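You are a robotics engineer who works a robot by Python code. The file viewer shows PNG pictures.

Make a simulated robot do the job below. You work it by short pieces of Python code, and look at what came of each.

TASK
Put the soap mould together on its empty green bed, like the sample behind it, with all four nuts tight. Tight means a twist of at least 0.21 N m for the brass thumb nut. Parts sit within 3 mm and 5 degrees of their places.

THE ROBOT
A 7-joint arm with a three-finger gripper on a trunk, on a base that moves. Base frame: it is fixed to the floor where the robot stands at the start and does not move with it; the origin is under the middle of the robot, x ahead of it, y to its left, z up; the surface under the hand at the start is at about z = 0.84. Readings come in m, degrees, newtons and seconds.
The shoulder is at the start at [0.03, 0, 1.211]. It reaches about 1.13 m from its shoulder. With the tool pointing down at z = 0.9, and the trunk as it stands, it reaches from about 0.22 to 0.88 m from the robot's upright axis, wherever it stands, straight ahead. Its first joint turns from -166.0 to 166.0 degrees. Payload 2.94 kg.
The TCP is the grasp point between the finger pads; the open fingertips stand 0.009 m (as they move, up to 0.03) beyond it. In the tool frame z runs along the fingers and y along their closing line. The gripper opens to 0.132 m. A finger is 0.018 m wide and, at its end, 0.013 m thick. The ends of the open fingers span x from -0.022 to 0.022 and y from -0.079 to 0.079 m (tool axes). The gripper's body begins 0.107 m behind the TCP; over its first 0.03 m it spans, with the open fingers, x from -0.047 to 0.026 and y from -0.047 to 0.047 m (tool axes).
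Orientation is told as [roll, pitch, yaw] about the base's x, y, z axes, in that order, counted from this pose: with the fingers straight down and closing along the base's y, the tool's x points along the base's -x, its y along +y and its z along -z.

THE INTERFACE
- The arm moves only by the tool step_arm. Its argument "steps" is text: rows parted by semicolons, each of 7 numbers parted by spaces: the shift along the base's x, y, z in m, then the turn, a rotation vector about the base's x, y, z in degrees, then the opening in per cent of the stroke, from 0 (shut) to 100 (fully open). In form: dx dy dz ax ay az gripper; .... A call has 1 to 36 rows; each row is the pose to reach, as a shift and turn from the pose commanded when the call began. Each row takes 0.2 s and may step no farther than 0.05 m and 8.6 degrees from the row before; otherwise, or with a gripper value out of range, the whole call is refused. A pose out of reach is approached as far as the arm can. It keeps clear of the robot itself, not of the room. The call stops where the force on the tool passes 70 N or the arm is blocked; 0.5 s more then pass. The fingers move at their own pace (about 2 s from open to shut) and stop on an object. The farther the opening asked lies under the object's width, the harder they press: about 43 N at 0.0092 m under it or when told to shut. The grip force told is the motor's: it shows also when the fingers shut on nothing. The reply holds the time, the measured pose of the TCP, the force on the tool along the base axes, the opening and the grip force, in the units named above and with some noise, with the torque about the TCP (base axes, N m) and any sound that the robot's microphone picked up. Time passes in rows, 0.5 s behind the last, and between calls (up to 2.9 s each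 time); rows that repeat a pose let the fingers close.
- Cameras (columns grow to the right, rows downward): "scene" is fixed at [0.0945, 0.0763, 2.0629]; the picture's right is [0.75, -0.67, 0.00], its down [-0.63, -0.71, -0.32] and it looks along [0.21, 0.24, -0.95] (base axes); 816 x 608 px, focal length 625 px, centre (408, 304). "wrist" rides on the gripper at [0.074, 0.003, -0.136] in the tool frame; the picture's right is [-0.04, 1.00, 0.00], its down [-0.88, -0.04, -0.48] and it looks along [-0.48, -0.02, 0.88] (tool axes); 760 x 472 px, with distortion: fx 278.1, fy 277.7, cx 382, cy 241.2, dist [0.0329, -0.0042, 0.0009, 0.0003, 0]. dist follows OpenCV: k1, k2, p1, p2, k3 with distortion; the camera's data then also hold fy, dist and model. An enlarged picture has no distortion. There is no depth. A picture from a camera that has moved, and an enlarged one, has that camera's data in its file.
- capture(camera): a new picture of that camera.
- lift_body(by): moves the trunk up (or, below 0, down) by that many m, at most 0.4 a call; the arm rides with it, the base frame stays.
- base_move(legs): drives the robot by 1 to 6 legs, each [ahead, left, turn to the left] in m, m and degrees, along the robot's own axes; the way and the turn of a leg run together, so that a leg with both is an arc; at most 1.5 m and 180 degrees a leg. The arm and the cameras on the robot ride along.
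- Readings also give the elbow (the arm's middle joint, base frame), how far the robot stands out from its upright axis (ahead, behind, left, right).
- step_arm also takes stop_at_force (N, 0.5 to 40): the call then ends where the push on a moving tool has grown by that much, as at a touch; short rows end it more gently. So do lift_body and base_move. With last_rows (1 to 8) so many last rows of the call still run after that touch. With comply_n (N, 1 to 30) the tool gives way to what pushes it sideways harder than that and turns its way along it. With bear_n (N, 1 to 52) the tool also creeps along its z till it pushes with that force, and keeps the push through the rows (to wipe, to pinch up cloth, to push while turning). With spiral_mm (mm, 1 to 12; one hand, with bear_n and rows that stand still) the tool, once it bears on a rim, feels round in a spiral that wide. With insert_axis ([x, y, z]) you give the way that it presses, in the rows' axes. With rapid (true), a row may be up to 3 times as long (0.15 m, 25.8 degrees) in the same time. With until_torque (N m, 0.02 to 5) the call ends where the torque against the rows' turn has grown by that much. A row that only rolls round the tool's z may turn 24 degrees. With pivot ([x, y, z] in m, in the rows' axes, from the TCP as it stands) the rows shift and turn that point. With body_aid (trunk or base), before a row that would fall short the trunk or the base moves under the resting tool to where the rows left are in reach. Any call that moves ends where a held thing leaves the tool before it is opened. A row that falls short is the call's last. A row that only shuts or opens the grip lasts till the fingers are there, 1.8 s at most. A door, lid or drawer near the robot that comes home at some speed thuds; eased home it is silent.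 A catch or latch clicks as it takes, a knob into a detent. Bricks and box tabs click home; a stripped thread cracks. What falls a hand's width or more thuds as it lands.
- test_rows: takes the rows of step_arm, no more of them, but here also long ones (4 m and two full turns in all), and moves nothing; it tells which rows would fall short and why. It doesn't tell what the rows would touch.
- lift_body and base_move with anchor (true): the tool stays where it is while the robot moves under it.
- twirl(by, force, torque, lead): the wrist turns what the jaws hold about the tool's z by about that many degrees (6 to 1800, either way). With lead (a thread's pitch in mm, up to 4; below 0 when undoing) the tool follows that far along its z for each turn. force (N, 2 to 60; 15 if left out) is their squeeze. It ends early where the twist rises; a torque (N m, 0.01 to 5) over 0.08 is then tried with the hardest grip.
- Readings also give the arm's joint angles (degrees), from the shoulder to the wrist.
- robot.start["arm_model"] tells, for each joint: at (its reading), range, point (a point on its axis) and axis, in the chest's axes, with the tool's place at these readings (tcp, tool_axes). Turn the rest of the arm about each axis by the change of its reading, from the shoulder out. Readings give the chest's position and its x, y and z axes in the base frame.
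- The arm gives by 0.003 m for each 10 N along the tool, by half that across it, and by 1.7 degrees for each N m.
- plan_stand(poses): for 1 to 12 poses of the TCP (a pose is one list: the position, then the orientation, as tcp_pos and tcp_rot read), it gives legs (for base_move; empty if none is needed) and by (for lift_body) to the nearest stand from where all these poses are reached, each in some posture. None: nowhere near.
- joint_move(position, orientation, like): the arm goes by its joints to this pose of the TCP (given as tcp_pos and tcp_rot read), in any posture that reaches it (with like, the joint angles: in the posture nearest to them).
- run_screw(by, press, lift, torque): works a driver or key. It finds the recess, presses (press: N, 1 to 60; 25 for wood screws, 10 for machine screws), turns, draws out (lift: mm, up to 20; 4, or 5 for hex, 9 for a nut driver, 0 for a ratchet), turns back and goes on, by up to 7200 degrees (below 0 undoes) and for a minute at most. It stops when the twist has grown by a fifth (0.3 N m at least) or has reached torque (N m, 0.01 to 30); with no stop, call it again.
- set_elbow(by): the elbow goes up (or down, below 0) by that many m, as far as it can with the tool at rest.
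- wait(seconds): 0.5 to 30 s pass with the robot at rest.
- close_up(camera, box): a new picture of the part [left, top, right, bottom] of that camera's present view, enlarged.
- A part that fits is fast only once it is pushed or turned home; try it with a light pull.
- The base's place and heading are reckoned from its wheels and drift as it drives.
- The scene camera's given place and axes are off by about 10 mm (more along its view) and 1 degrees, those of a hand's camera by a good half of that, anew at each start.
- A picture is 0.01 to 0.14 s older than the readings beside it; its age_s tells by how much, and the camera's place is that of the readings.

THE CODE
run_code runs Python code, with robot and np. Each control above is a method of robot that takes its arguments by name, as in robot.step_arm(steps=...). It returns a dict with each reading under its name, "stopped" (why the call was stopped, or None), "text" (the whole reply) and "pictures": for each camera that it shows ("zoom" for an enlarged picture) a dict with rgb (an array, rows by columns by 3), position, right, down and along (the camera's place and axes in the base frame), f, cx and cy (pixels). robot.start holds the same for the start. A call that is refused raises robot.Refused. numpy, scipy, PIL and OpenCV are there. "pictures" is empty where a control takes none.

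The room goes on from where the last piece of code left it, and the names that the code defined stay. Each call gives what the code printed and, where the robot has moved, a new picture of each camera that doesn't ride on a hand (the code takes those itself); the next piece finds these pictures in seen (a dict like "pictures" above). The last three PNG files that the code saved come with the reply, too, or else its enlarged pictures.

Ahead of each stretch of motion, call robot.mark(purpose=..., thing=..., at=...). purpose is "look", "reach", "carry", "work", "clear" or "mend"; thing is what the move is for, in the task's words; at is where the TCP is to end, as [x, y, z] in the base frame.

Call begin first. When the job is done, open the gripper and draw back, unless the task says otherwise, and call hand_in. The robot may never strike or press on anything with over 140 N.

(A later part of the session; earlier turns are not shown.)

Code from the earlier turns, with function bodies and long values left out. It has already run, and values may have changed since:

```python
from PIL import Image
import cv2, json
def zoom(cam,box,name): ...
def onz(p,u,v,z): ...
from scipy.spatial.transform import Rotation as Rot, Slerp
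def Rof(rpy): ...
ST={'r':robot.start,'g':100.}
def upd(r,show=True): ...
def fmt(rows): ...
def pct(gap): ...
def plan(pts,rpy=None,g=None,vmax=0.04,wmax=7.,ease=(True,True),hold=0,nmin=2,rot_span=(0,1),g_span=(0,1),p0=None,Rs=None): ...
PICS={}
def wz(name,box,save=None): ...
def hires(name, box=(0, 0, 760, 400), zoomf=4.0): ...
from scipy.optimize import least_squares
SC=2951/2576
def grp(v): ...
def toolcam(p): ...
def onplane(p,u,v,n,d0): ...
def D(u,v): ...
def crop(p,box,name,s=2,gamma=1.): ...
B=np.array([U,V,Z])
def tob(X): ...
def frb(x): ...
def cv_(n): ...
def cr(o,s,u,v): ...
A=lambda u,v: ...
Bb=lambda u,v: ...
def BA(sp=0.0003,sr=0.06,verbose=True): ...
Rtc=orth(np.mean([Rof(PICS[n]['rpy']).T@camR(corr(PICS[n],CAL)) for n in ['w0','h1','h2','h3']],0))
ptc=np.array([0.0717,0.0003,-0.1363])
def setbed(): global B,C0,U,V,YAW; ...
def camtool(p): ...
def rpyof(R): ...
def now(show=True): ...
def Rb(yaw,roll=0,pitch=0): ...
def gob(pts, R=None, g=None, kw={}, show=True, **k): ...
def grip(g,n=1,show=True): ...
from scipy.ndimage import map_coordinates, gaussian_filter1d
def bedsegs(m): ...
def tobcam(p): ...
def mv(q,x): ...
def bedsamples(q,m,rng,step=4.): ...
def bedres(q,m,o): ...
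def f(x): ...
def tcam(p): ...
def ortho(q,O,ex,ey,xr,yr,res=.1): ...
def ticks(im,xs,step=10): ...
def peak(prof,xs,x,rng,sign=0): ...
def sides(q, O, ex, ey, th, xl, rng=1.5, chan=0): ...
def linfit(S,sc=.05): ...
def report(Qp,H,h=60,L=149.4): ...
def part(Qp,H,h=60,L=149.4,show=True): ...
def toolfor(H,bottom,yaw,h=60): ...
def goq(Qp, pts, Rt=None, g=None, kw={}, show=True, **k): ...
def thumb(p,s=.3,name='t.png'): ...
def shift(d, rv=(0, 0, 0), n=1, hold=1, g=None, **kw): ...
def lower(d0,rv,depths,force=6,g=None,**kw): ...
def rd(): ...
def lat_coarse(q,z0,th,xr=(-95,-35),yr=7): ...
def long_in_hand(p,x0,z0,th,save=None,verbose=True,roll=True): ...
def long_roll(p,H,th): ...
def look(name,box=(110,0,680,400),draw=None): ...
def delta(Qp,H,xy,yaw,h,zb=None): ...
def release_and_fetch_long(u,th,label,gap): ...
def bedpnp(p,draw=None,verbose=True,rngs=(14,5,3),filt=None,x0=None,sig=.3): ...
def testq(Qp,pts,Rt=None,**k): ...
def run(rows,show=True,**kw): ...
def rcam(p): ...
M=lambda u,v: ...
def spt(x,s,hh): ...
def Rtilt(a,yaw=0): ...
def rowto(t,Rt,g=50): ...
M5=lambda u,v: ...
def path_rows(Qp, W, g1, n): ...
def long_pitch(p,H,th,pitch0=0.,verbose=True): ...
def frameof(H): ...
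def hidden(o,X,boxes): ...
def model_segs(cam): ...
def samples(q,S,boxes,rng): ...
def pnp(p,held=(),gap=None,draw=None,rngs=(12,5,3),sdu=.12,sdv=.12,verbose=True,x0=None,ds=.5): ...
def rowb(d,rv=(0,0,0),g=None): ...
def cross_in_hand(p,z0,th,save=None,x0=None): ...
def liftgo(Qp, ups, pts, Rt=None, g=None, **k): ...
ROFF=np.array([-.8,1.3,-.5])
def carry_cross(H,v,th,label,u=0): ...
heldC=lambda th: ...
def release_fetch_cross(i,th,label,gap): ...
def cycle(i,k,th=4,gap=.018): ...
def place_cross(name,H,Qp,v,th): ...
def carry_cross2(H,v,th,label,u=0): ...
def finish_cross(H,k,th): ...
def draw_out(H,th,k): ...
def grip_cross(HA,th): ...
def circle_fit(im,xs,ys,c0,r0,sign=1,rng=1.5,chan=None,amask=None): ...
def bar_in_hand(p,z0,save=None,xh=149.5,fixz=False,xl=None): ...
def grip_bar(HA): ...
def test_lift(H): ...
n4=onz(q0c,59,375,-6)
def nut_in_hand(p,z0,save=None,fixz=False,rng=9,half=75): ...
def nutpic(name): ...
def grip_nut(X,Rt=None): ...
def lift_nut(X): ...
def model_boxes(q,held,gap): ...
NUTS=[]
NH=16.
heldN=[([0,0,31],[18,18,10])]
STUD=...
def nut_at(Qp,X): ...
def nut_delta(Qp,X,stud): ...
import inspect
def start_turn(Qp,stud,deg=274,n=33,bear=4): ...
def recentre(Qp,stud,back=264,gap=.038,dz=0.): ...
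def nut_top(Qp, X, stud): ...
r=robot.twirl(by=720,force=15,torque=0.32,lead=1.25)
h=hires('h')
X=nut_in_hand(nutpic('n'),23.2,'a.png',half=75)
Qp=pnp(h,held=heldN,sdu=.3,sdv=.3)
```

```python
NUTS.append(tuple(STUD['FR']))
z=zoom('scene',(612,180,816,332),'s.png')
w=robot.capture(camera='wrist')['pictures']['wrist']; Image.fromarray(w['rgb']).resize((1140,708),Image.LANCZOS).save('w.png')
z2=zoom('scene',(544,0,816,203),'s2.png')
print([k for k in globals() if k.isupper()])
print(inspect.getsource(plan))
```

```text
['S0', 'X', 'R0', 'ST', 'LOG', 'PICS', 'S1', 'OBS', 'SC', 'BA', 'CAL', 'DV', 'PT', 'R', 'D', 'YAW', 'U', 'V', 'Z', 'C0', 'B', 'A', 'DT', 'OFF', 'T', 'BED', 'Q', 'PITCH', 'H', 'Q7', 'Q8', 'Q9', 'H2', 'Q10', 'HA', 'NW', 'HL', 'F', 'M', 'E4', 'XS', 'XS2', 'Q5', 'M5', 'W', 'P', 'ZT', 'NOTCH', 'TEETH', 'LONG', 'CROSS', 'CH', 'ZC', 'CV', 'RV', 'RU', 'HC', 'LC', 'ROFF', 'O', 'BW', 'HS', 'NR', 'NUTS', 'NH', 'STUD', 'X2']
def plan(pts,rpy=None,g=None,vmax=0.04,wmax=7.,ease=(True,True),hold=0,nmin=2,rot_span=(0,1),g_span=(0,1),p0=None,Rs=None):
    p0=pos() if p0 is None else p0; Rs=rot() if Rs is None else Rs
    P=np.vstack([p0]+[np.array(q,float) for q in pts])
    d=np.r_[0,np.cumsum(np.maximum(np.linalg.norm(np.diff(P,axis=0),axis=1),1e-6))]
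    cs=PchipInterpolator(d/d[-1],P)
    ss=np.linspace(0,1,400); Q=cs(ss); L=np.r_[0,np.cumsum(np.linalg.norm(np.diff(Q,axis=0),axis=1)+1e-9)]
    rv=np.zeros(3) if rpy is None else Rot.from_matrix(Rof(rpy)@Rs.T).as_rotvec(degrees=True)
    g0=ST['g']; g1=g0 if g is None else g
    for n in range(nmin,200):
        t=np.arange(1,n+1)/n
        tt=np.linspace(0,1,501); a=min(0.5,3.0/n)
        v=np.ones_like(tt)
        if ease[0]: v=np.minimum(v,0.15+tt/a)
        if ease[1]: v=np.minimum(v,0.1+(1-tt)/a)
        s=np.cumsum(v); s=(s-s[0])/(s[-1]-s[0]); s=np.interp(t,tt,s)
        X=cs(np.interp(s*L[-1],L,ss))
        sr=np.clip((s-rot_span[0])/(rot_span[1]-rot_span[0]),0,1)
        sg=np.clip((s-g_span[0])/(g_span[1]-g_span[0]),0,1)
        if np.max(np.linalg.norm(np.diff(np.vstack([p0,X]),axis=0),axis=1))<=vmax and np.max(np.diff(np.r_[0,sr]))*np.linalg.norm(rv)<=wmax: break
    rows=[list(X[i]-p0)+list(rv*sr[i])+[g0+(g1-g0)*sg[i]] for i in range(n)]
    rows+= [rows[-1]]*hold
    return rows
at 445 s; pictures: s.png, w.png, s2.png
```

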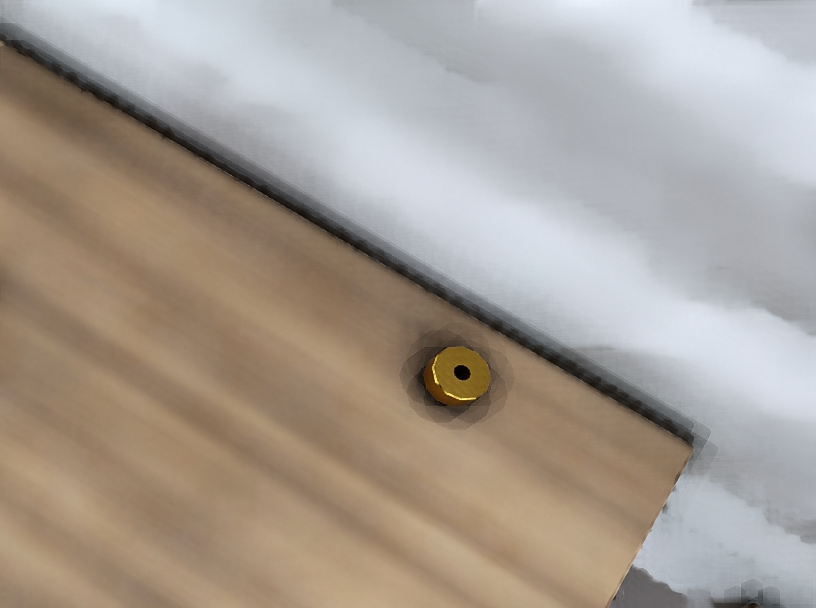

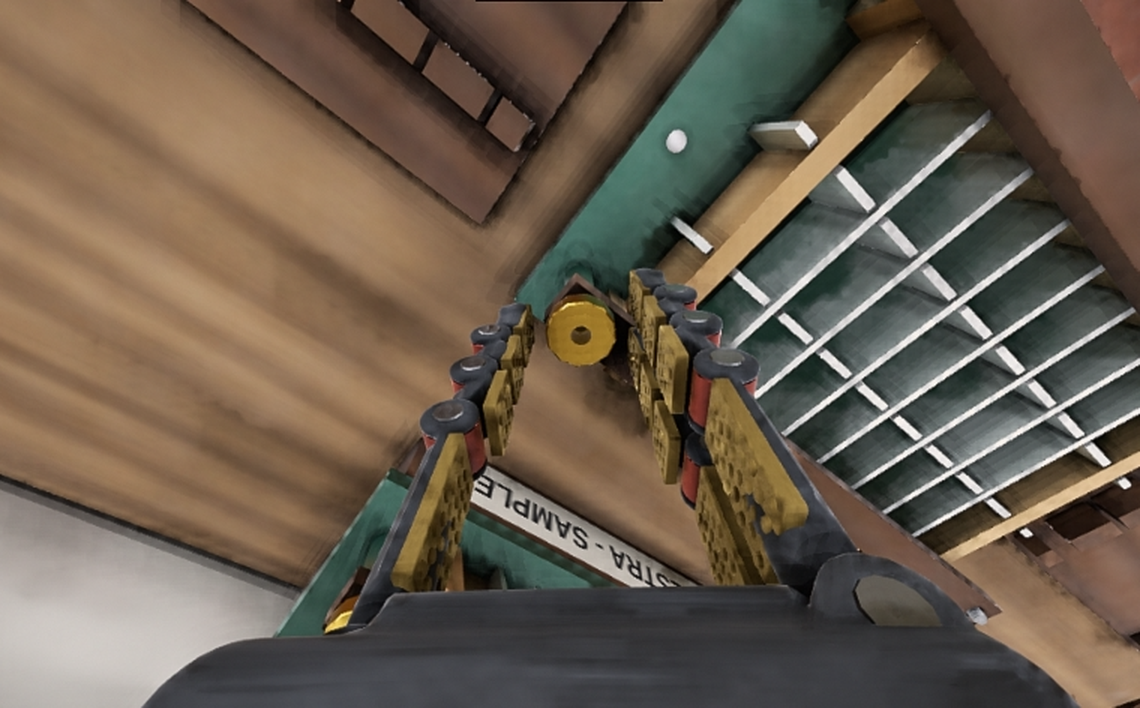

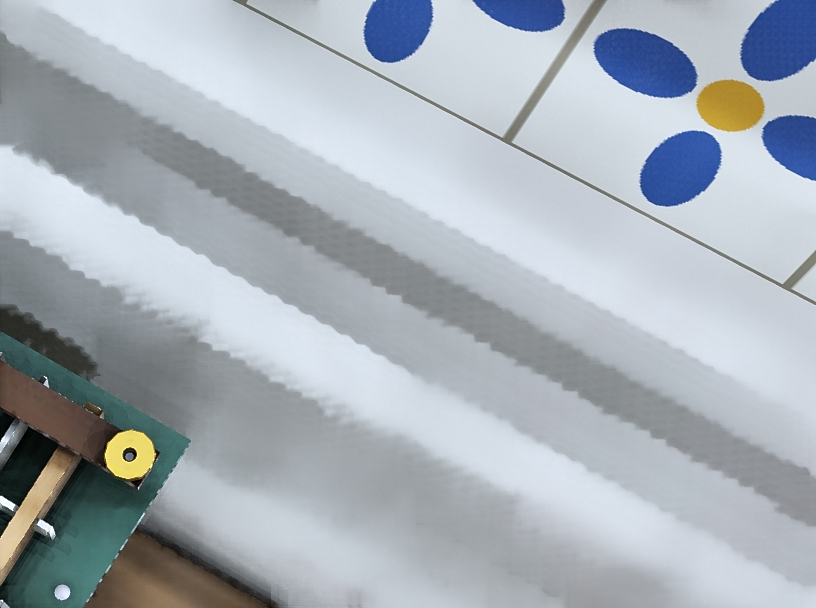

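```python
z=zoom('scene',(612,300,816,452),'s.png'); zA=z
z2=zoom('scene',(160,0,364,152),'s2.png')
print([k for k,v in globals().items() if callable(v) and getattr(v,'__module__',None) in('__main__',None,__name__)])
```

```text
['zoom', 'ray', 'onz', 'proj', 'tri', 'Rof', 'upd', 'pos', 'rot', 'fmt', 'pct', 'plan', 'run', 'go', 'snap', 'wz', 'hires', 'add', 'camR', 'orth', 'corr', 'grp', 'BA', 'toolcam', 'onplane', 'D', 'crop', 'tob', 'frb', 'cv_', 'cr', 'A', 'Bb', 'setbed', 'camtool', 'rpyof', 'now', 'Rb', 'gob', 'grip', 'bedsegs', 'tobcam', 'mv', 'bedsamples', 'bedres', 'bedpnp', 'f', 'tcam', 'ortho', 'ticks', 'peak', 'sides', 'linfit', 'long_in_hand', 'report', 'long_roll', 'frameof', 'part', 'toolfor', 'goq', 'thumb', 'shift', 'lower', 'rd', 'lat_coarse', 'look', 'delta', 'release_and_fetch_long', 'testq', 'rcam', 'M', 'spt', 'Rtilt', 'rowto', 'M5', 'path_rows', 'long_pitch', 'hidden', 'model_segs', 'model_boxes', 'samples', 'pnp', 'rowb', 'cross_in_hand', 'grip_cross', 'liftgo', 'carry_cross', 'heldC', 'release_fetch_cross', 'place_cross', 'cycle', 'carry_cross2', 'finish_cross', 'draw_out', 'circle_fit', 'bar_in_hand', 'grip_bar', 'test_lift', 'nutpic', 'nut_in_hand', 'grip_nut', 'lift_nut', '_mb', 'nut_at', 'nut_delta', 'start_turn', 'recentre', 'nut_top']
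at 445 s; pictures: s.png, s2.png
```

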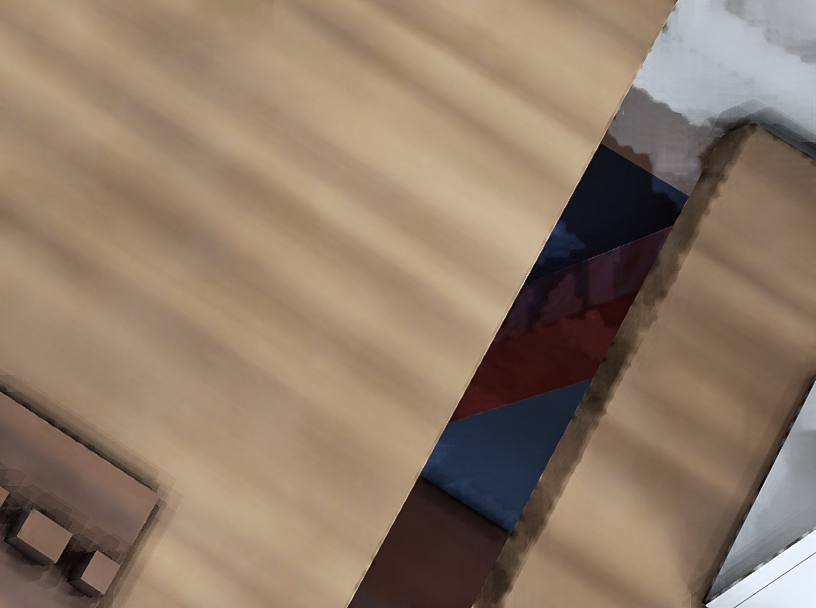

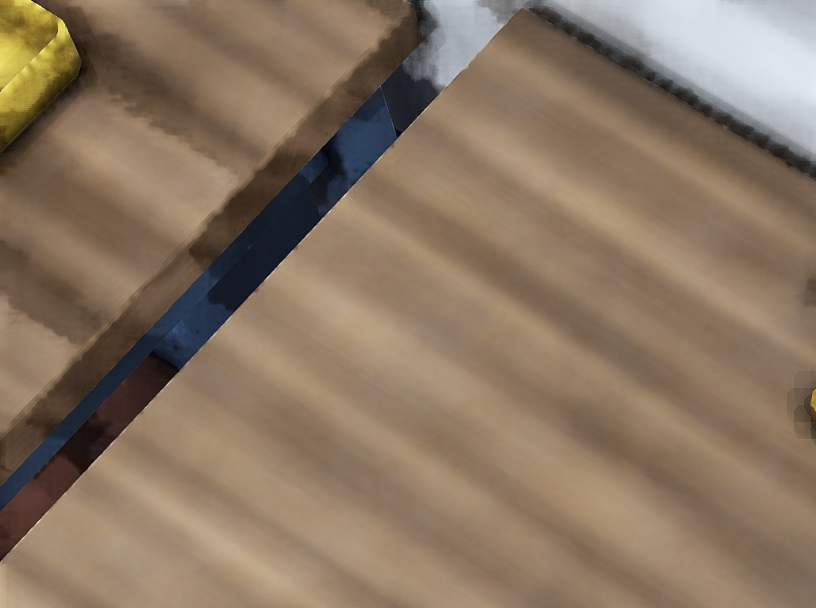

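```python
print(SC if not isinstance(SC,dict) else {k:v for k,v in SC.items() if k!='rgb'})
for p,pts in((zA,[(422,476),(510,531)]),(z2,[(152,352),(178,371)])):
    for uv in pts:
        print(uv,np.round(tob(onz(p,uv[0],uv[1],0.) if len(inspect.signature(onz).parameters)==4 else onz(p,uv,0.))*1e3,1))
z=zoom('scene',(612,180,816,332),'s.png')
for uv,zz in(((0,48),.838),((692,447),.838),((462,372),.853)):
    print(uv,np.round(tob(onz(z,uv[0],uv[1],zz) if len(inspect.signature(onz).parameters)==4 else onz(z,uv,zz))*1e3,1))
Image.new('RGB',(8,8)).save('s.png'); Image.new('RGB',(8,8)).save('s2.png')
```

```text
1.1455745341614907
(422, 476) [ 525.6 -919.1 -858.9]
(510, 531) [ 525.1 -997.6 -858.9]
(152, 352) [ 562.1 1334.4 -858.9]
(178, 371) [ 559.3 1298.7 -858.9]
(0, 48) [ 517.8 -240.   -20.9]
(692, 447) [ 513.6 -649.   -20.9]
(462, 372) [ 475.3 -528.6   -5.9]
at 445 s; pictures: s.png, s2.png
```

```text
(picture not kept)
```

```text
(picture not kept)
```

```python
print(heldN)
def Ry(a): return Rot.from_euler('y',a,degrees=True).as_matrix()
def Rlean(a,yaw): return Rof([0,0,yaw])@Ry(a).T
print(np.round(Rlean(12,0),3))
XL=np.array([-5.9,0,23.8])
c4=np.array(n4,float); tg=c4-Rof([0,0,0])@XL; print(tg)
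print(robot.test_rows(steps=fmt([rowto(tg+[-10,0,37],Rlean(12,0)),rowto(tg,Rlean(12,0))]))['text'])
def cone_rows(stud,a,y0,y1,n=10):
    return [rowto(np.r_[stud,85]-Rof([0,0,y])@XL,Rlean(a,y)) for y in np.linspace(y0,y1,n)]
for s in('NR','FL','NL'):
    rows=cone_rows(STUD[s],12,140,-132,12)
    print(s,robot.test_rows(steps=fmt(rows))['text'])
```

```text
[([0, 0, 31], [18, 18, 10])]
[[-0.978  0.     0.208]
 [ 0.     1.     0.   ]
 [-0.208  0.    -0.978]]
[ 449.6841 -527.6869   17.8   ]
every row is in reach
NR every row is in reach
FL would fall short: row 12 (row 12: joint 7 at its end (1 is at the shoulder); short by 0.001 m and 7.0 degrees; no clear posture reaches the last pose from here; it does with the base 0.0 m ahead and 0.1 to the left; it does with the tool turned by [7.0, 13.0, -3.0] degrees about the base axes; with body_aid the robot looks for a place from which the rows are in reach)
NL would fall short: row 12 (row 12: joint 7 at its end (1 is at the shoulder); short by 0.002 m and 20.0 degrees; another posture of the arm reaches the last pose; with body_aid the robot looks for a place from which the rows are in reach)
at 445 s; pictures: scene
```

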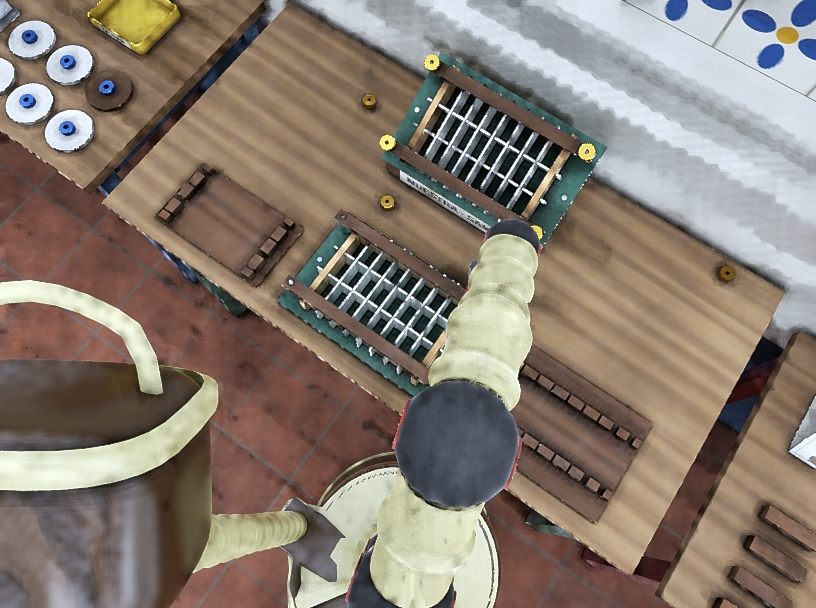

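```python
hv=tg+[-10,0,37]
robot.mark(purpose='reach',thing='brass thumb nut at the back right of the table',at=[float(x) for x in frb(tg/1e3)])
r=liftgo(Qp,(4,14,30),[[130,-260,145],[330,-480,105],hv],Rlean(12,0),g=pct(.046),vmax=.042,hold=1,rot_span=(0,.85))
print(rd()['t'],rpyof(rd()['Rt']))
w=robot.capture(camera='wrist')['pictures']['wrist']; Image.fromarray(w['rgb']).resize((1140,708),Image.LANCZOS).save('w.png')
```

```text
t 450.3 p [0.871, -0.0182, 0.9109] rot [0.2, -11.9, 14.2] F [-0.9, -0.2, -0.1] T [-0.02, -0.03, 0.03] gap 0.0455 gf 0.1 stop None
    ["joints allow a turn about the tool's z of: [190.0, -150.0]", 'stops so far: 1']
[ 438.177  -528.0271   51.9932] [  0.2    -11.9      0.1197]
at 450 s; pictures: scene, w.png
```

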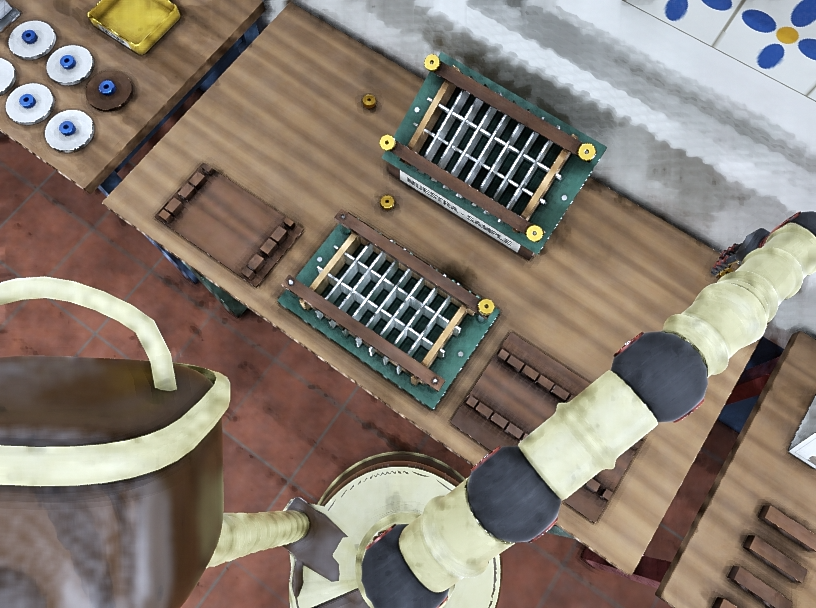

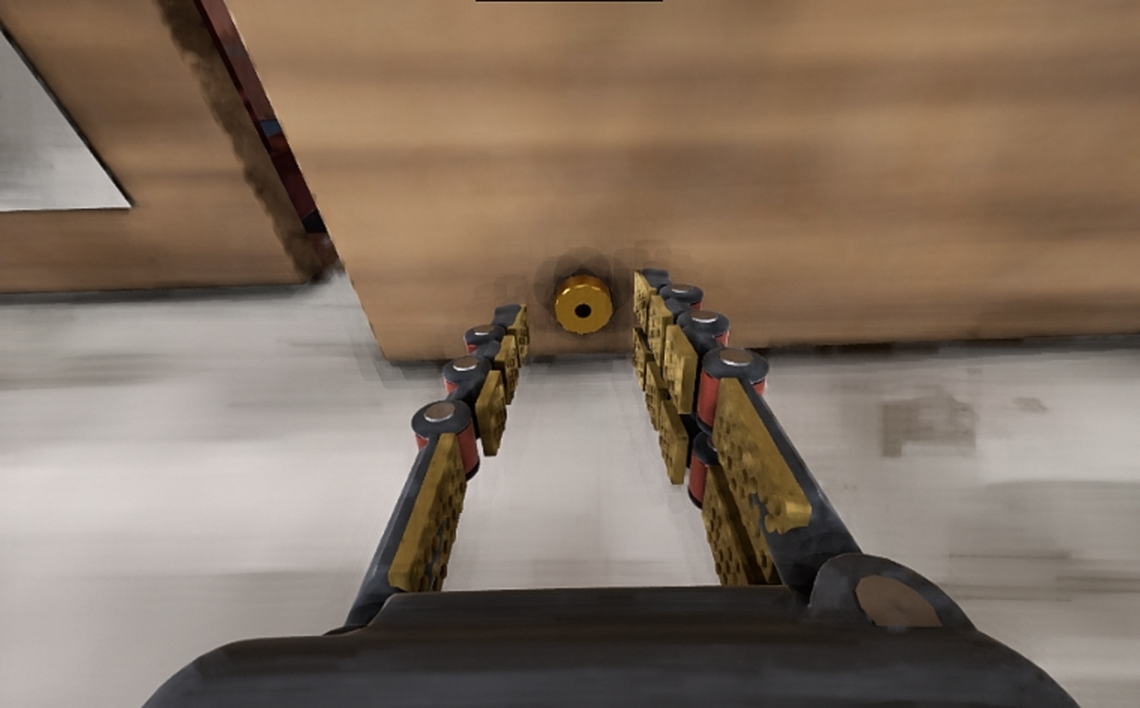

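```python
NR=14.65
def lcam(p,M):
    q=dict(tcam(p))
    for k in('position','right','down','along'): q[k]=M.T@np.array(q[k])
    return q
def nut_lean(z0,M,x0=-5.9,save='a.png',fixz=False,rng=9,half=75):
    # nut (level) seen from a leaning hand; M: the level frame in tool axes. Gives the top's centre in the level frame.
    w=robot.capture(camera='wrist')['pictures']['wrist']; P=M@np.array([x0,0,z0]); pc=Rtc.T@(P-ptc*1e3); u,v=382+278*pc[0]/pc[2],241.2+278*pc[1]/pc[2]
    q=lcam(wz('n',(u-63.5,v-39.5,u+63.5,v+39.5)),M); cp=q['position']
    im,xs,ys=ortho(q,[x0,0,z0],[-1,0,0],[0,-1,0],(-28,28),(-24,24),.07)
    f=im.astype(np.float32); L=f.mean(2)
    k=np.zeros((201,201),np.float32); yy,xx=np.mgrid[-100:101,-100:101]*.07; rr=np.hypot(xx,yy); k[rr<4]=-1/(rr<4).sum(); m=(rr>4.8)&(rr<7); k[m]=1/m.sum()
    sc=cv2.filter2D(L,-1,k); mm=(np.abs(xs)<rng)[None,:]&(np.abs(ys)<rng)[:,None]; iy,ix=np.unravel_index(np.argmax(np.where(mm,sc,-999)),sc.shape)
    c,cm,cn=circle_fit(im,xs,ys,(xs[ix],ys[iy]),4.2,rng=1.2)
    Y=(f[...,0]+f[...,1])/2-f[...,2]; pts=[]; rs=np.arange(12,17.5,.035)
    for a in np.radians(np.arange(-half,half+1,2.5)):
        pr=map_coordinates(Y,[(c[1]+rs*np.sin(a)-ys[0])/.07,(c[0]+rs*np.cos(a)-xs[0])/.07],order=1); r=peak(gaussian_filter1d(pr,2),rs,14.6,1.6,-1)
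        if r: pts.append((a,r[0]))
    pts=np.array(pts); poly=lambda x:x[0]*np.cos(np.pi/12)/np.cos((pts[:,0]-x[1])%(np.pi/6)-np.pi/12)-pts[:,1]
    s=min((least_squares(poly,[14.8,a],loss='cauchy',f_scale=.08) for a in np.radians([0,7.5,15,22.5])),key=lambda s:s.cost)
    kk=1 if fixz else NR/s.x[0]
    X=cp+(np.array([x0-c[0],-c[1],z0])-cp)*kk
    print('nut: level',np.round(X,2),'tool',np.round(M@X,2),'hole r %.2f mad %.2f | R %.2f vertex at %.0f mad %.2f'%(c[2],cm,s.x[0],np.degrees(s.x[1])%30,np.median(np.abs(s.fun))))
    if save:
        o=im.copy(); cv2.circle(o,(int((c[0]-xs[0])/.07),int((c[1]-ys[0])/.07)),int(c[2]/.07),(255,0,0),1)
        Image.fromarray(ticks(cv2.resize(o,None,fx=.6,fy=.6,interpolation=cv2.INTER_AREA),xs[0]+np.arange(480)*.07/.6,5)).save(save)
    return X
def levelM(Rt):
    y=Rt[:,1]; yaw=np.degrees(np.arctan2(-y[0],y[1])); return Rt.T@Rof([0,0,yaw])
R_=rd(); M=levelM(R_['Rt']); z0=R_['t'][2]+6.5
X=nut_lean(z0,M,x0=-16,fixz=True); print(R_['t']+R_['Rt']@M@X)
X_=nut_lean(z0,M,x0=-16,save=None); print(R_['t']+R_['Rt']@M@X_)
q=lcam(wz('e',(290,170,480,288)),M)
im,xs,ys=ortho(q,[0,0,z0+15],[0,1,0],[-1,0,0],(-60,60),(-20,90),.2)
Image.fromarray(im).save('b.png'); pr=(im[...,0].astype(float)-im[...,2])[:,250:350].mean(1); g_=np.gradient(gaussian_filter1d(pr,2)); i=np.argmin(np.where(ys>45,g_,0)); print('table edge ahead of TCP',ys[i],'-> u',R_['t'][0]+ys[i])
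```

```text
nut: level [-17.67   1.69  58.49] tool [-5.22  1.49 60.88] hole r 4.24 mad 0.03 | R 14.29 vertex at 5 mad 0.05
[ 455.8393 -526.292    -6.5   ]
nut: level [-20.62   1.73  63.01] tool [-7.19  1.52 65.91] hole r 4.24 mad 0.03 | R 14.29 vertex at 5 mad 0.05
[ 458.7951 -526.2378  -11.0147]
table edge ahead of TCP 57.599999999999724 -> u 495.7769940666642
at 450 s; pictures: a.png, b.png
```

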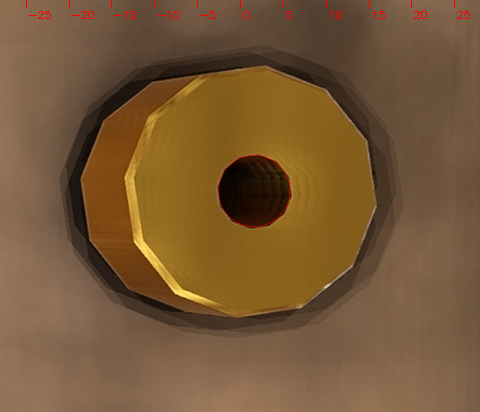

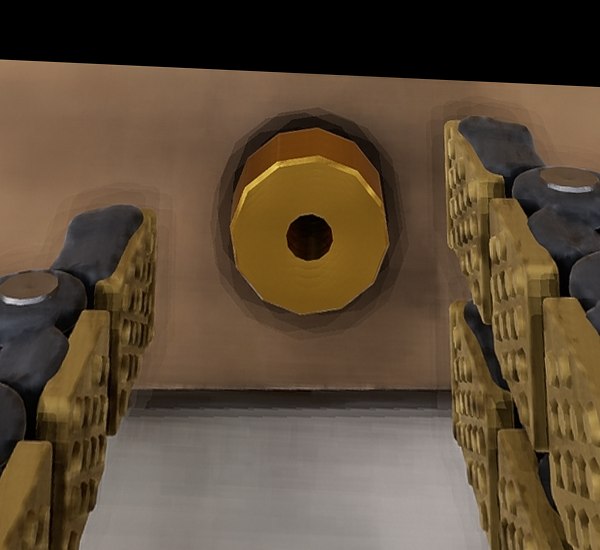

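```python
R_=rd(); c=R_['t']+R_['Rt']@M@X; t=c-Rof([0,0,0])@XL; d=t-R_['t']; print(d)
t[:2]=R_['t'][:2]+d[:2]*[.95,.85]
r=goq(R_,[[t[0]-1,t[1],t[2]+18],t],None,vmax=.009,hold=1,kw=dict(stop_at_force=5))
R_=rd(); M=levelM(R_['Rt']); print(R_['t'],rpyof(R_['Rt']))
X=nut_lean(R_['t'][2]+6.5,M,fixz=True); print(R_['t']+R_['Rt']@M@X)
w=wz('e',(300,170,460,270),'b.png')
```

```text
[ 11.7623   1.7351 -34.6932]
t 452.4 p [0.8811, -0.0132, 0.8786] rot [0.2, -11.9, 14.2] F [-1.0, -0.1, -0.1] T [0.01, 0.0, 0.01] gap 0.0455 gf 0.1 stop None
    ["joints allow a turn about the tool's z of: [190.0, -150.0]", 'stops so far: 1']
[ 449.19   -525.6345   19.6932] [  0.2    -11.9      0.1197]
nut: level [-7.26 -0.82 26.19] tool [-1.71 -0.91 27.13] hole r 4.25 mad 0.03 | R 14.29 vertex at 6 mad 0.05
[ 456.4552 -526.4386   -6.5   ]
at 452 s; pictures: scene, a.png, b.png
```

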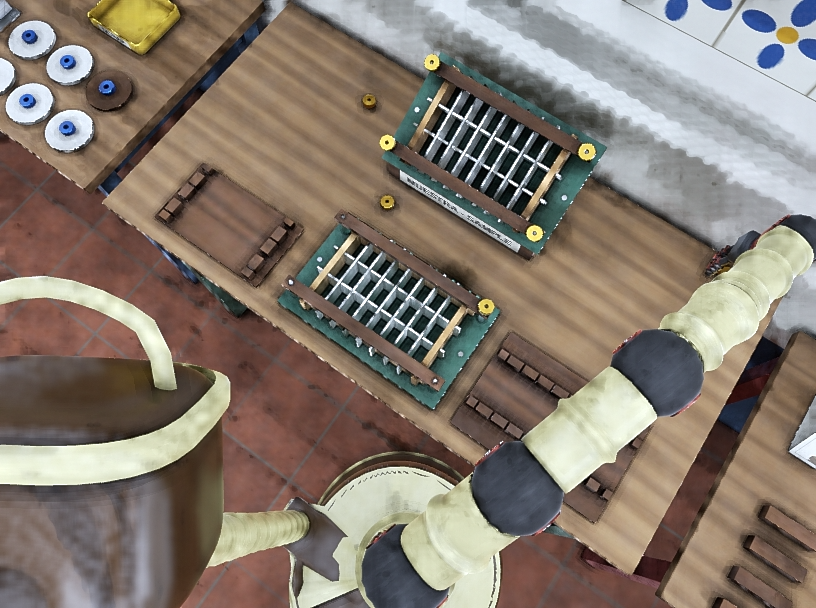

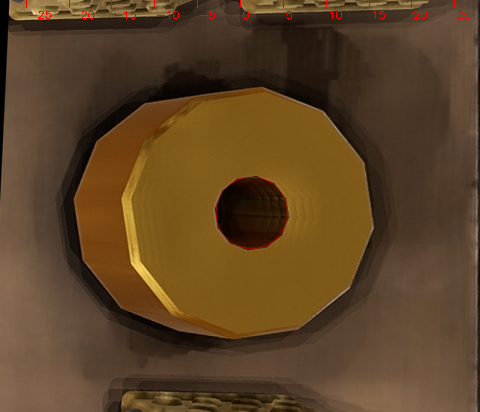

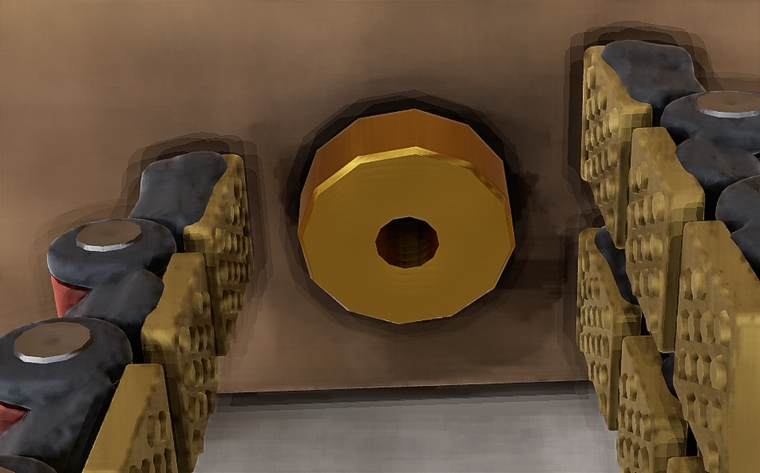

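```python
d=np.array([1.3,0,-2.4])
run([rowb(d,g=pct(.036))]*2+[rowb(d,g=pct(.021))]*4)
R_=rd(); M=levelM(R_['Rt']); print(R_['t'])
X=nut_lean(R_['t'][2]+6.5,M,fixz=True,half=45)
assert 26<ST['r']['finger_gap']*1e3<30 and np.abs(ST['r']['wrist_force']).max()<6
robot.mark(purpose='carry',thing='brass thumb nut to the near right stud',at=[float(x) for x in frb(np.array([-84.6,-167.4,109])/1e3)])
run([rowb([-z*.25,0,z]) for z in(2,5,9,13,16)],stop_at_force=10)
X2=nut_lean(X[2],M,fixz=True,half=45,save='b.png')
```

```text
t 454.2 p [0.8835, -0.0126, 0.8766] rot [0.3, -11.7, 14.1] F [-0.8, -0.9, 1.0] T [0.01, 0.01, -0.02] gap 0.0283 gf 25.1 stop None
    ['mean force: [0.16, -0.09, 0.18]', "joints allow a turn about the tool's z of: [190.0, -150.0]", 'stops so far: 1']
[ 451.6638 -525.6364   17.6932]
nut: level [-5.34  0.96 24.19] tool [-0.32  0.84 24.78] hole r 4.25 mad 0.03 | R 14.27 vertex at 7 mad 0.02
t 455.6 p [0.8793, -0.0141, 0.891] rot [0.3, -11.7, 14.1] F [-0.2, -0.1, -0.8] T [0.01, -0.01, -0.01] gap 0.0283 gf 25.4 stop None
    ["joints allow a turn about the tool's z of: [190.0, -150.0]", 'stops so far: 1']
nut: level [-5.34  0.97 24.19] tool [-0.32  0.85 24.78] hole r 4.25 mad 0.02 | R 14.23 vertex at 7 mad 0.02
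at 456 s; pictures: scene, a.png, b.png
```

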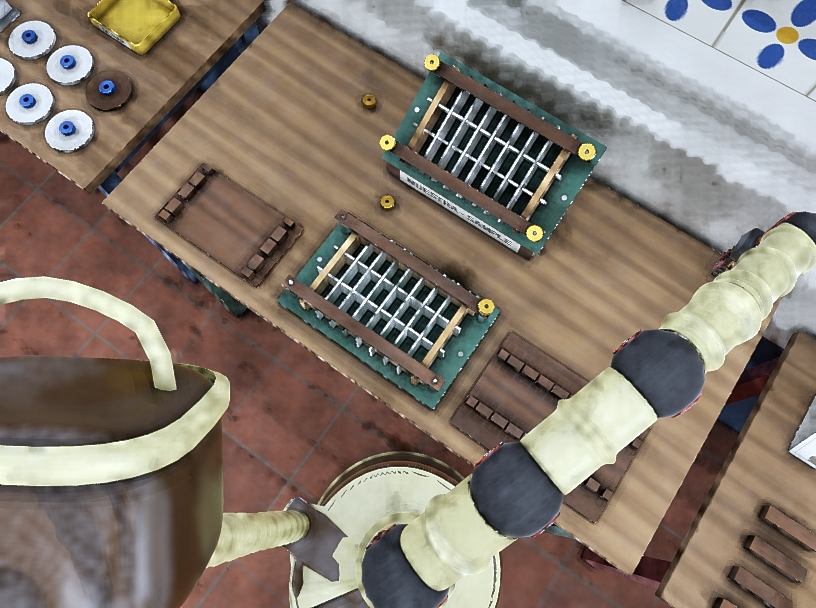

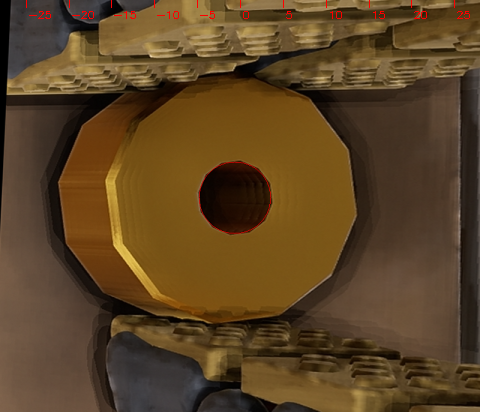

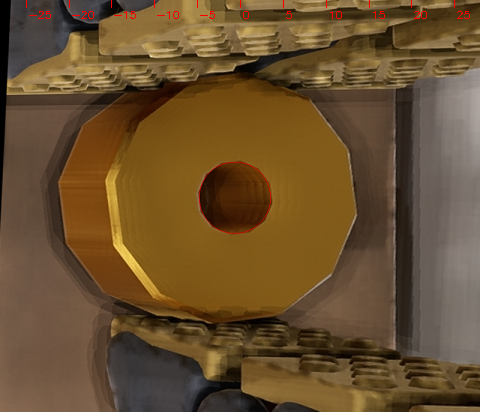

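```python
MN=M.copy(); XN=np.array([-5.55,0.97,24.5])
def nut_pose(stud,zb,yaw):
    Rl=Rof([0,0,yaw]); return np.r_[stud,zb+NH]-Rl@XN, Rl@MN.T
def nut_delta2(Qp,stud):
    Rl=Qp['Rt']@MN; yaw=rpyof(Rl)[2]; b=Qp['t']+Rl@(XN+[0,0,NH]); t,Rt=nut_pose(stud,b[2],yaw)
    rv=Rot.from_matrix(Rt@Qp['Rt'].T).as_rotvec(degrees=True)
    print('   nut bottom',np.round(b,2),'off',np.round(b[:2]-stud,2),'rv',np.round(rv,2)); return t-Qp['t'],rv,b
heldL=[(list(MN@(XN+[0,0,8])),[19,18,13])]
t,Rt=nut_pose(STUD['NR'],77,140); R_=rd(); R_['t']=R_['t']-ROFF
pts=[[395,-500,75],[200,-395,135],[-20,-225,140],t+[0,0,10],t]
print(testq(R_,pts,Rt,rot_span=(.12,.97),wmax=7.5))
r=goq(R_,pts,Rt,vmax=.04,hold=1,rot_span=(.12,.97),wmax=7.5)
h=hires('h'); thumb(h,.35,'t.png')
X2=nut_lean(24.19,MN,fixz=True,half=45,save='b.png')
Qp=pnp(h,held=heldL,sdu=.3,sdv=.3)
d,rv,b=nut_delta2(Qp,np.array(STUD['NR']))
```

```text
every row is in reach
t 462.0 p [0.2802, 0.2037, 0.9765] rot [0.5, -12.1, 154.0] F [0.9, 0.2, -0.9] T [-0.02, 0.03, 0.03] gap 0.0283 gf 24.8 stop None
    ["joints allow a turn about the tool's z of: [300.0, -40.0]", 'stops so far: 1']
nut: level [-5.1   0.99 24.19] tool [-0.09  0.86 24.73] hole r 4.33 mad 0.05 | R 14.73 vertex at 8 mad 0.07
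pnp n {'g': (40, 0.07), 'r': (72, 0.07), 'l': (80, 0.37)} corr [-1.06  1.12 -0.22  0.18 -0.05  0.05] sd [0.26 0.07 0.16 0.02 0.05 0.01] strips [-0.   -0.   -0.25 -0.14 -0.    0.   -0.11 -0.09] 
   tool [ -79.51 -170.28  118.87] [  0.28 -12.2  139.9 ]
   nut bottom [ -84.65 -167.21   78.42] off [-0.01  0.19] rv [-0.34 -0.37  0.  ]
at 462 s; pictures: scene, t.png, b.png
```

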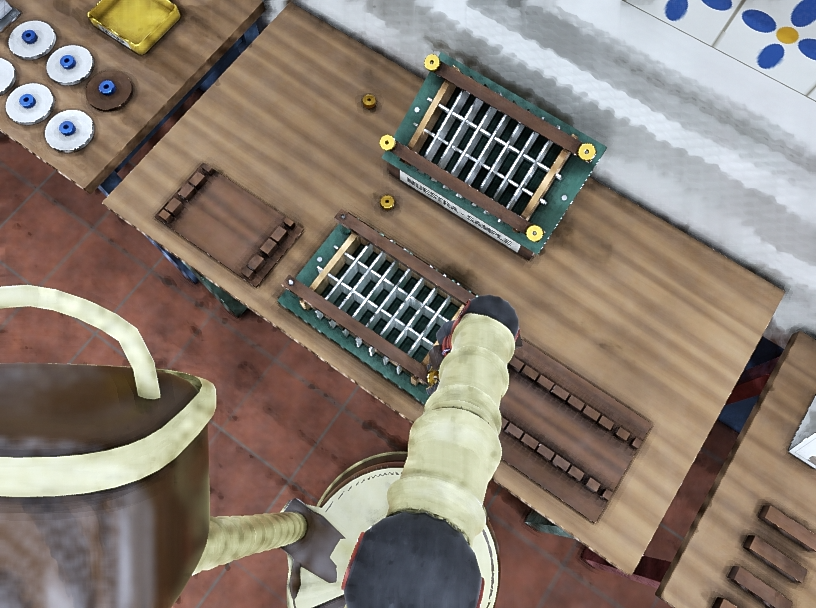

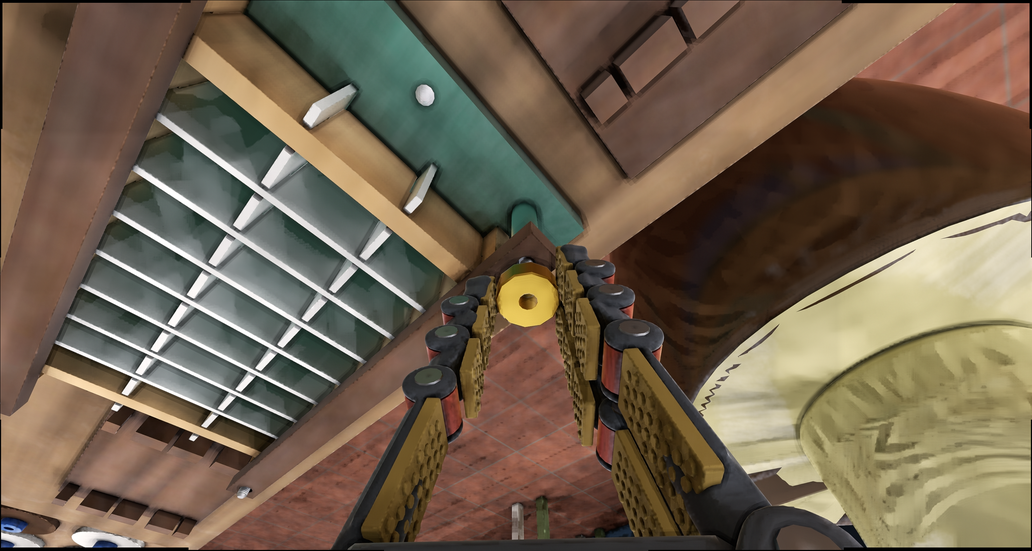

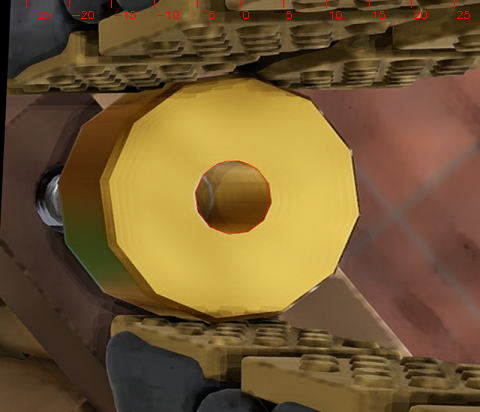

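```python
r=lower([0,0],[0,0,0],[2,4,5.5,7,8,9,10,11,12],force=4)
h=hires('h'); thumb(h,.35,'t.png')
X2=nut_lean(24.19,MN,fixz=True,half=45,save='b.png')
Qp=pnp(h,held=heldL,sdu=.3,sdv=.3)
d,rv,b=nut_delta2(Qp,np.array(STUD['NR']))
```

```text
t 464.0 p [0.2805, 0.2025, 0.9676] rot [0.6, -12.0, 154.1] F [0.0, -1.5, -1.4] T [-0.07, 0.0, 0.01] gap 0.0283 gf 26.2 stop stopped in row 8: the force on the tool changed by as much as was asked; the commanded pose now lies on the row's line, as far along as the tool got
    ["joints allow a turn about the tool's z of: [300.0, -40.0]", 'stops so far: 1', "stopped in row 8: the force on the tool changed by as much as was asked; the commanded pose now lies on the row's line, as far along as the tool got"]
   moved [-0.   -1.24 -8.9 ]
nut: level [-5.25  0.98 24.19] tool [-0.23  0.86 24.76] hole r 4.23 mad 0.03 | R 14.11 vertex at 8 mad 0.02
pnp n {'g': (38, 0.06), 'r': (72, 0.06), 'l': (80, 0.32)} corr [-1.4   1.51  0.43  0.03  0.02 -0.04] sd [0.25 0.06 0.16 0.02 0.05 0.01] strips [-0.   -0.   -0.24 -0.   -0.    0.   -0.12 -0.01] 
   tool [ -79.76 -170.27  109.12] [  0.38 -12.09 139.92]
   nut bottom [ -84.88 -167.32   68.66] off [-0.24  0.08] rv [-0.19 -0.35 -0.  ]
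at 464 s; pictures: scene, t.png, b.png
```

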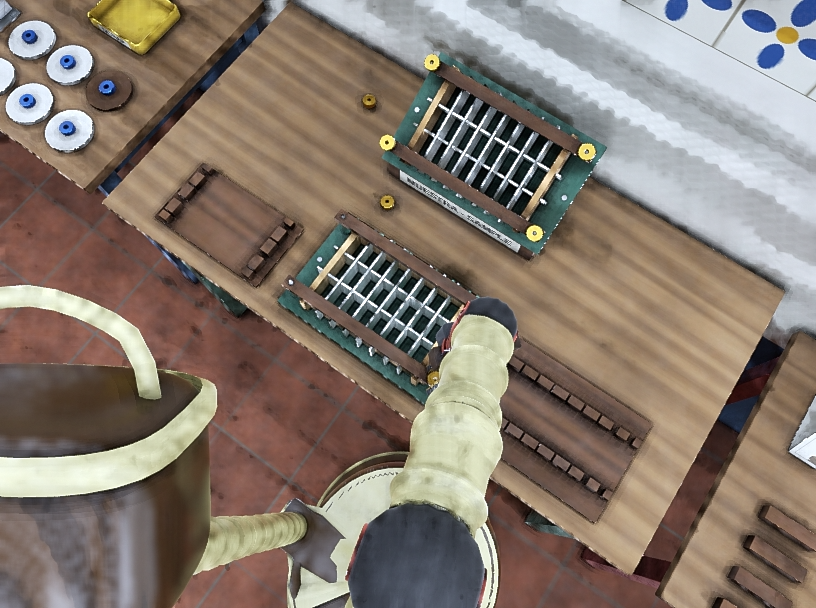

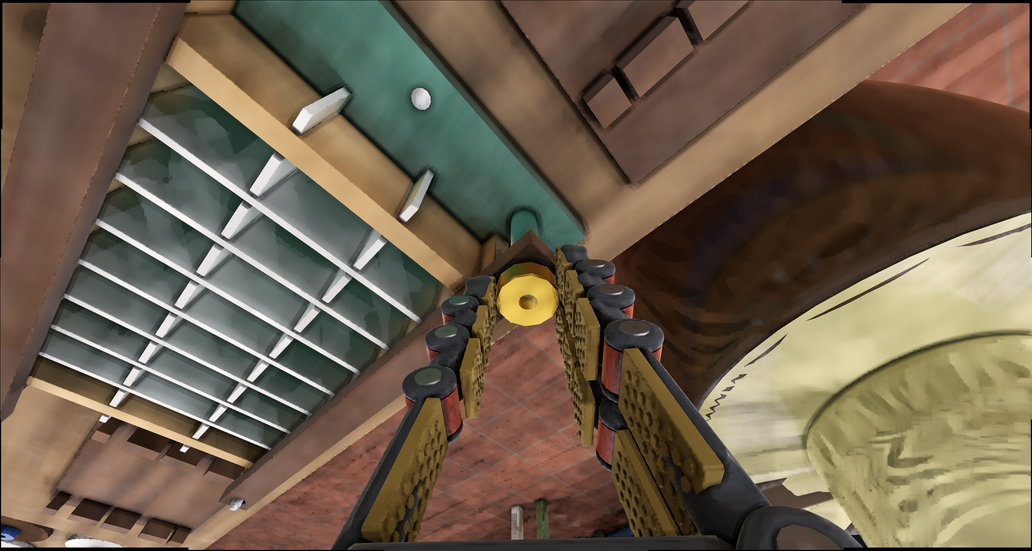

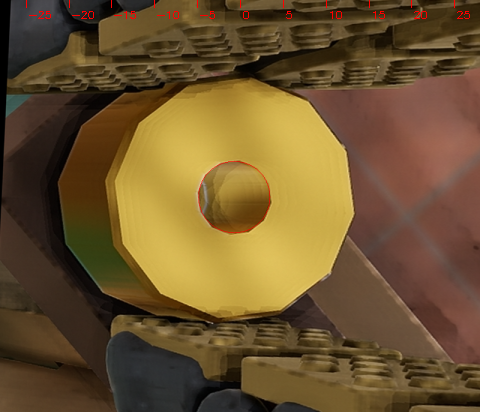

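```python
def cone_turn(Qp,stud,deg,n,bear=4,corr=(0,0),e=((.5,.85),(.85,.55))):
    pv=(np.r_[stud,70.5]-Qp['t'])@B/1e3
    ss=np.r_[e[0],np.ones(n-4),e[1]]; ss=np.cumsum(ss); ss=ss/ss[-1]
    assert np.diff(np.r_[0,ss]).max()*deg<8.6,np.diff(np.r_[0,ss]).max()*deg
    rows=[rowb([corr[0]*min(1,3*s),corr[1]*min(1,3*s),-1.25*deg*s/360],[0,0,-deg*s]) for s in ss]
    return run(rows,pivot=[float(x) for x in pv],bear_n=bear,insert_axis=[0,0,-1],until_torque=.25)
robot.mark(purpose='work',thing='brass thumb nut on the near right stud',at=[float(x) for x in frb(np.array([-84.6,-167.4,101])/1e3)])
r=cone_turn(Qp,np.array(STUD['NR']),130,17)
h=hires('h'); thumb(h,.35,'t.png')
X2=nut_lean(24.19,MN,fixz=True,half=45,save='b.png')
Qp=pnp(h,held=heldL,sdu=.3,sdv=.3)
d,rv,b=nut_delta2(Qp,np.array(STUD['NR'])); print('F bed',B@np.array(ST['r']['wrist_force']))
```

```text
t 467.9 p [0.2699, 0.2028, 0.9667] rot [-0.1, -11.7, 24.1] F [-2.7, -3.3, 4.1] T [-0.05, 0.07, 0.01] gap 0.0283 gf 25.2 stop None
    ["joints allow a turn about the tool's z of: [150.0, -190.0]", 'stops so far: 1']
nut: level [-5.87  4.18 24.19] tool [-0.84  4.06 24.9 ] hole r 4.16 mad 0.12 | R 14.87 vertex at 29 mad 0.56
pnp n {'g': (99, 0.05), 'r': (35, 0.06), 'l': (40, 0.26)} corr [-0.6   0.38  1.24  0.01 -0.15  0.15] sd [0.15 0.08 0.23 0.02 0.05 0.01] strips [ 0.   -0.   -0.39 -0.29 -0.    0.   -0.39 -0.14] 
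   tool [ -90.14 -168.93  108.05] [ -0.19 -11.86  10.05]
   nut bottom [ -84.67 -167.33   67.56] off [-0.03  0.07] rv [0.45 0.24 0.  ]
F bed [-3.4217 -2.544   4.1   ]
at 468 s; pictures: scene, t.png, b.png
```

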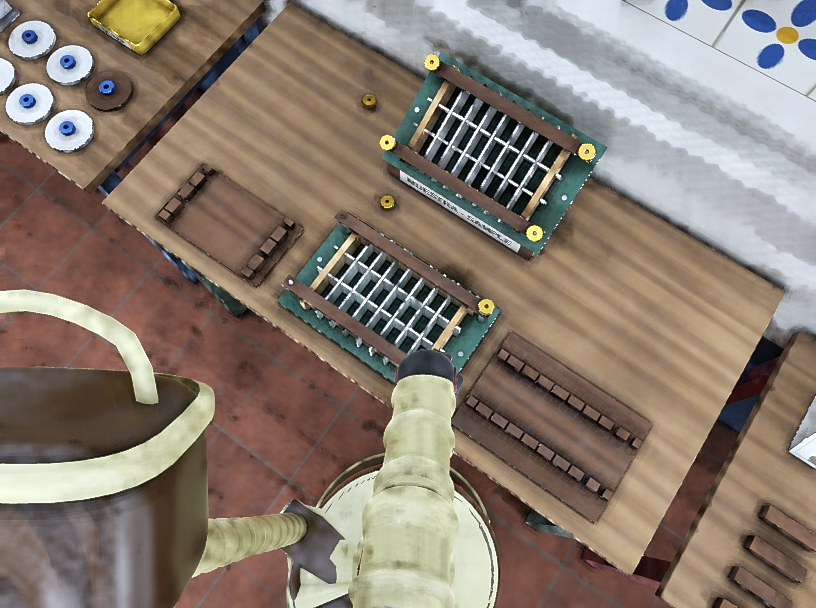

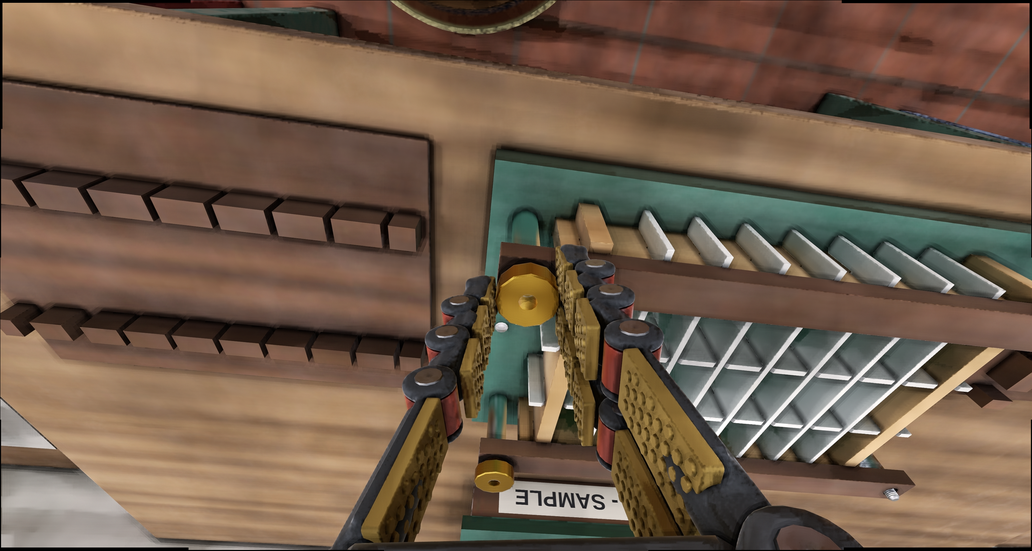

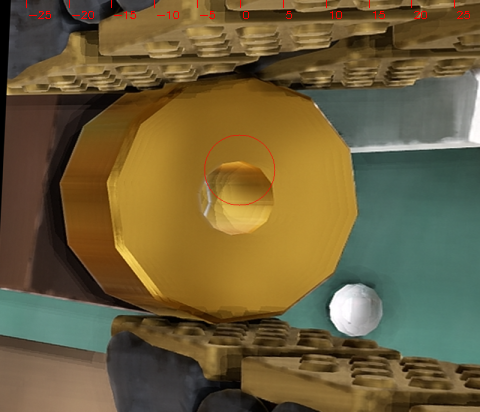

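```python
r=cone_turn(Qp,np.array(STUD['NR']),145,19,corr=(-.3,-.25))
h=hires('h'); thumb(h,.35,'t.png')
X2=nut_lean(24.19,MN,fixz=True,half=45,save='b.png')
Qp=pnp(h,held=heldL,sdu=.3,sdv=.3)
d,rv,b=nut_delta2(Qp,np.array(STUD['NR'])); print('F bed',B@np.array(ST['r']['wrist_force']))
```

```text
t 472.1 p [0.2768, 0.2109, 0.9653] rot [-0.1, -12.5, -120.9] F [-4.6, -2.2, 2.3] T [-0.08, 0.07, -0.02] gap 0.0283 gf 24.9 stop None
    ["joints allow a turn about the tool's z of: [0.0, -330.0]", 'stops so far: 1']
nut: level [-6.13  0.88 24.19] tool [-1.1   0.76 24.93] hole r 4.25 mad 0.03 | R 14.18 vertex at 6 mad 0.03
pnp n {'g': (39, 0.06), 'r': (11, 0.09), 'l': (8, 0.21)} corr [ 0.36 -0.52 -0.94  0.01 -0.06  0.03] sd [0.3  0.36 0.26 0.08 0.07 0.03] strips [-0.    0.   -0.12  0.02 -0.   -0.    0.11  0.08] 
   tool [ -80.67 -162.53  107.1 ] [  -0.14  -12.39 -135.  ]
   nut bottom [ -84.47 -167.27   66.67] off [0.17 0.13] rv [ 0.18 -0.79  0.  ]
F bed [-4.997  -1.0148  2.3   ]
at 472 s; pictures: scene, t.png, b.png
```

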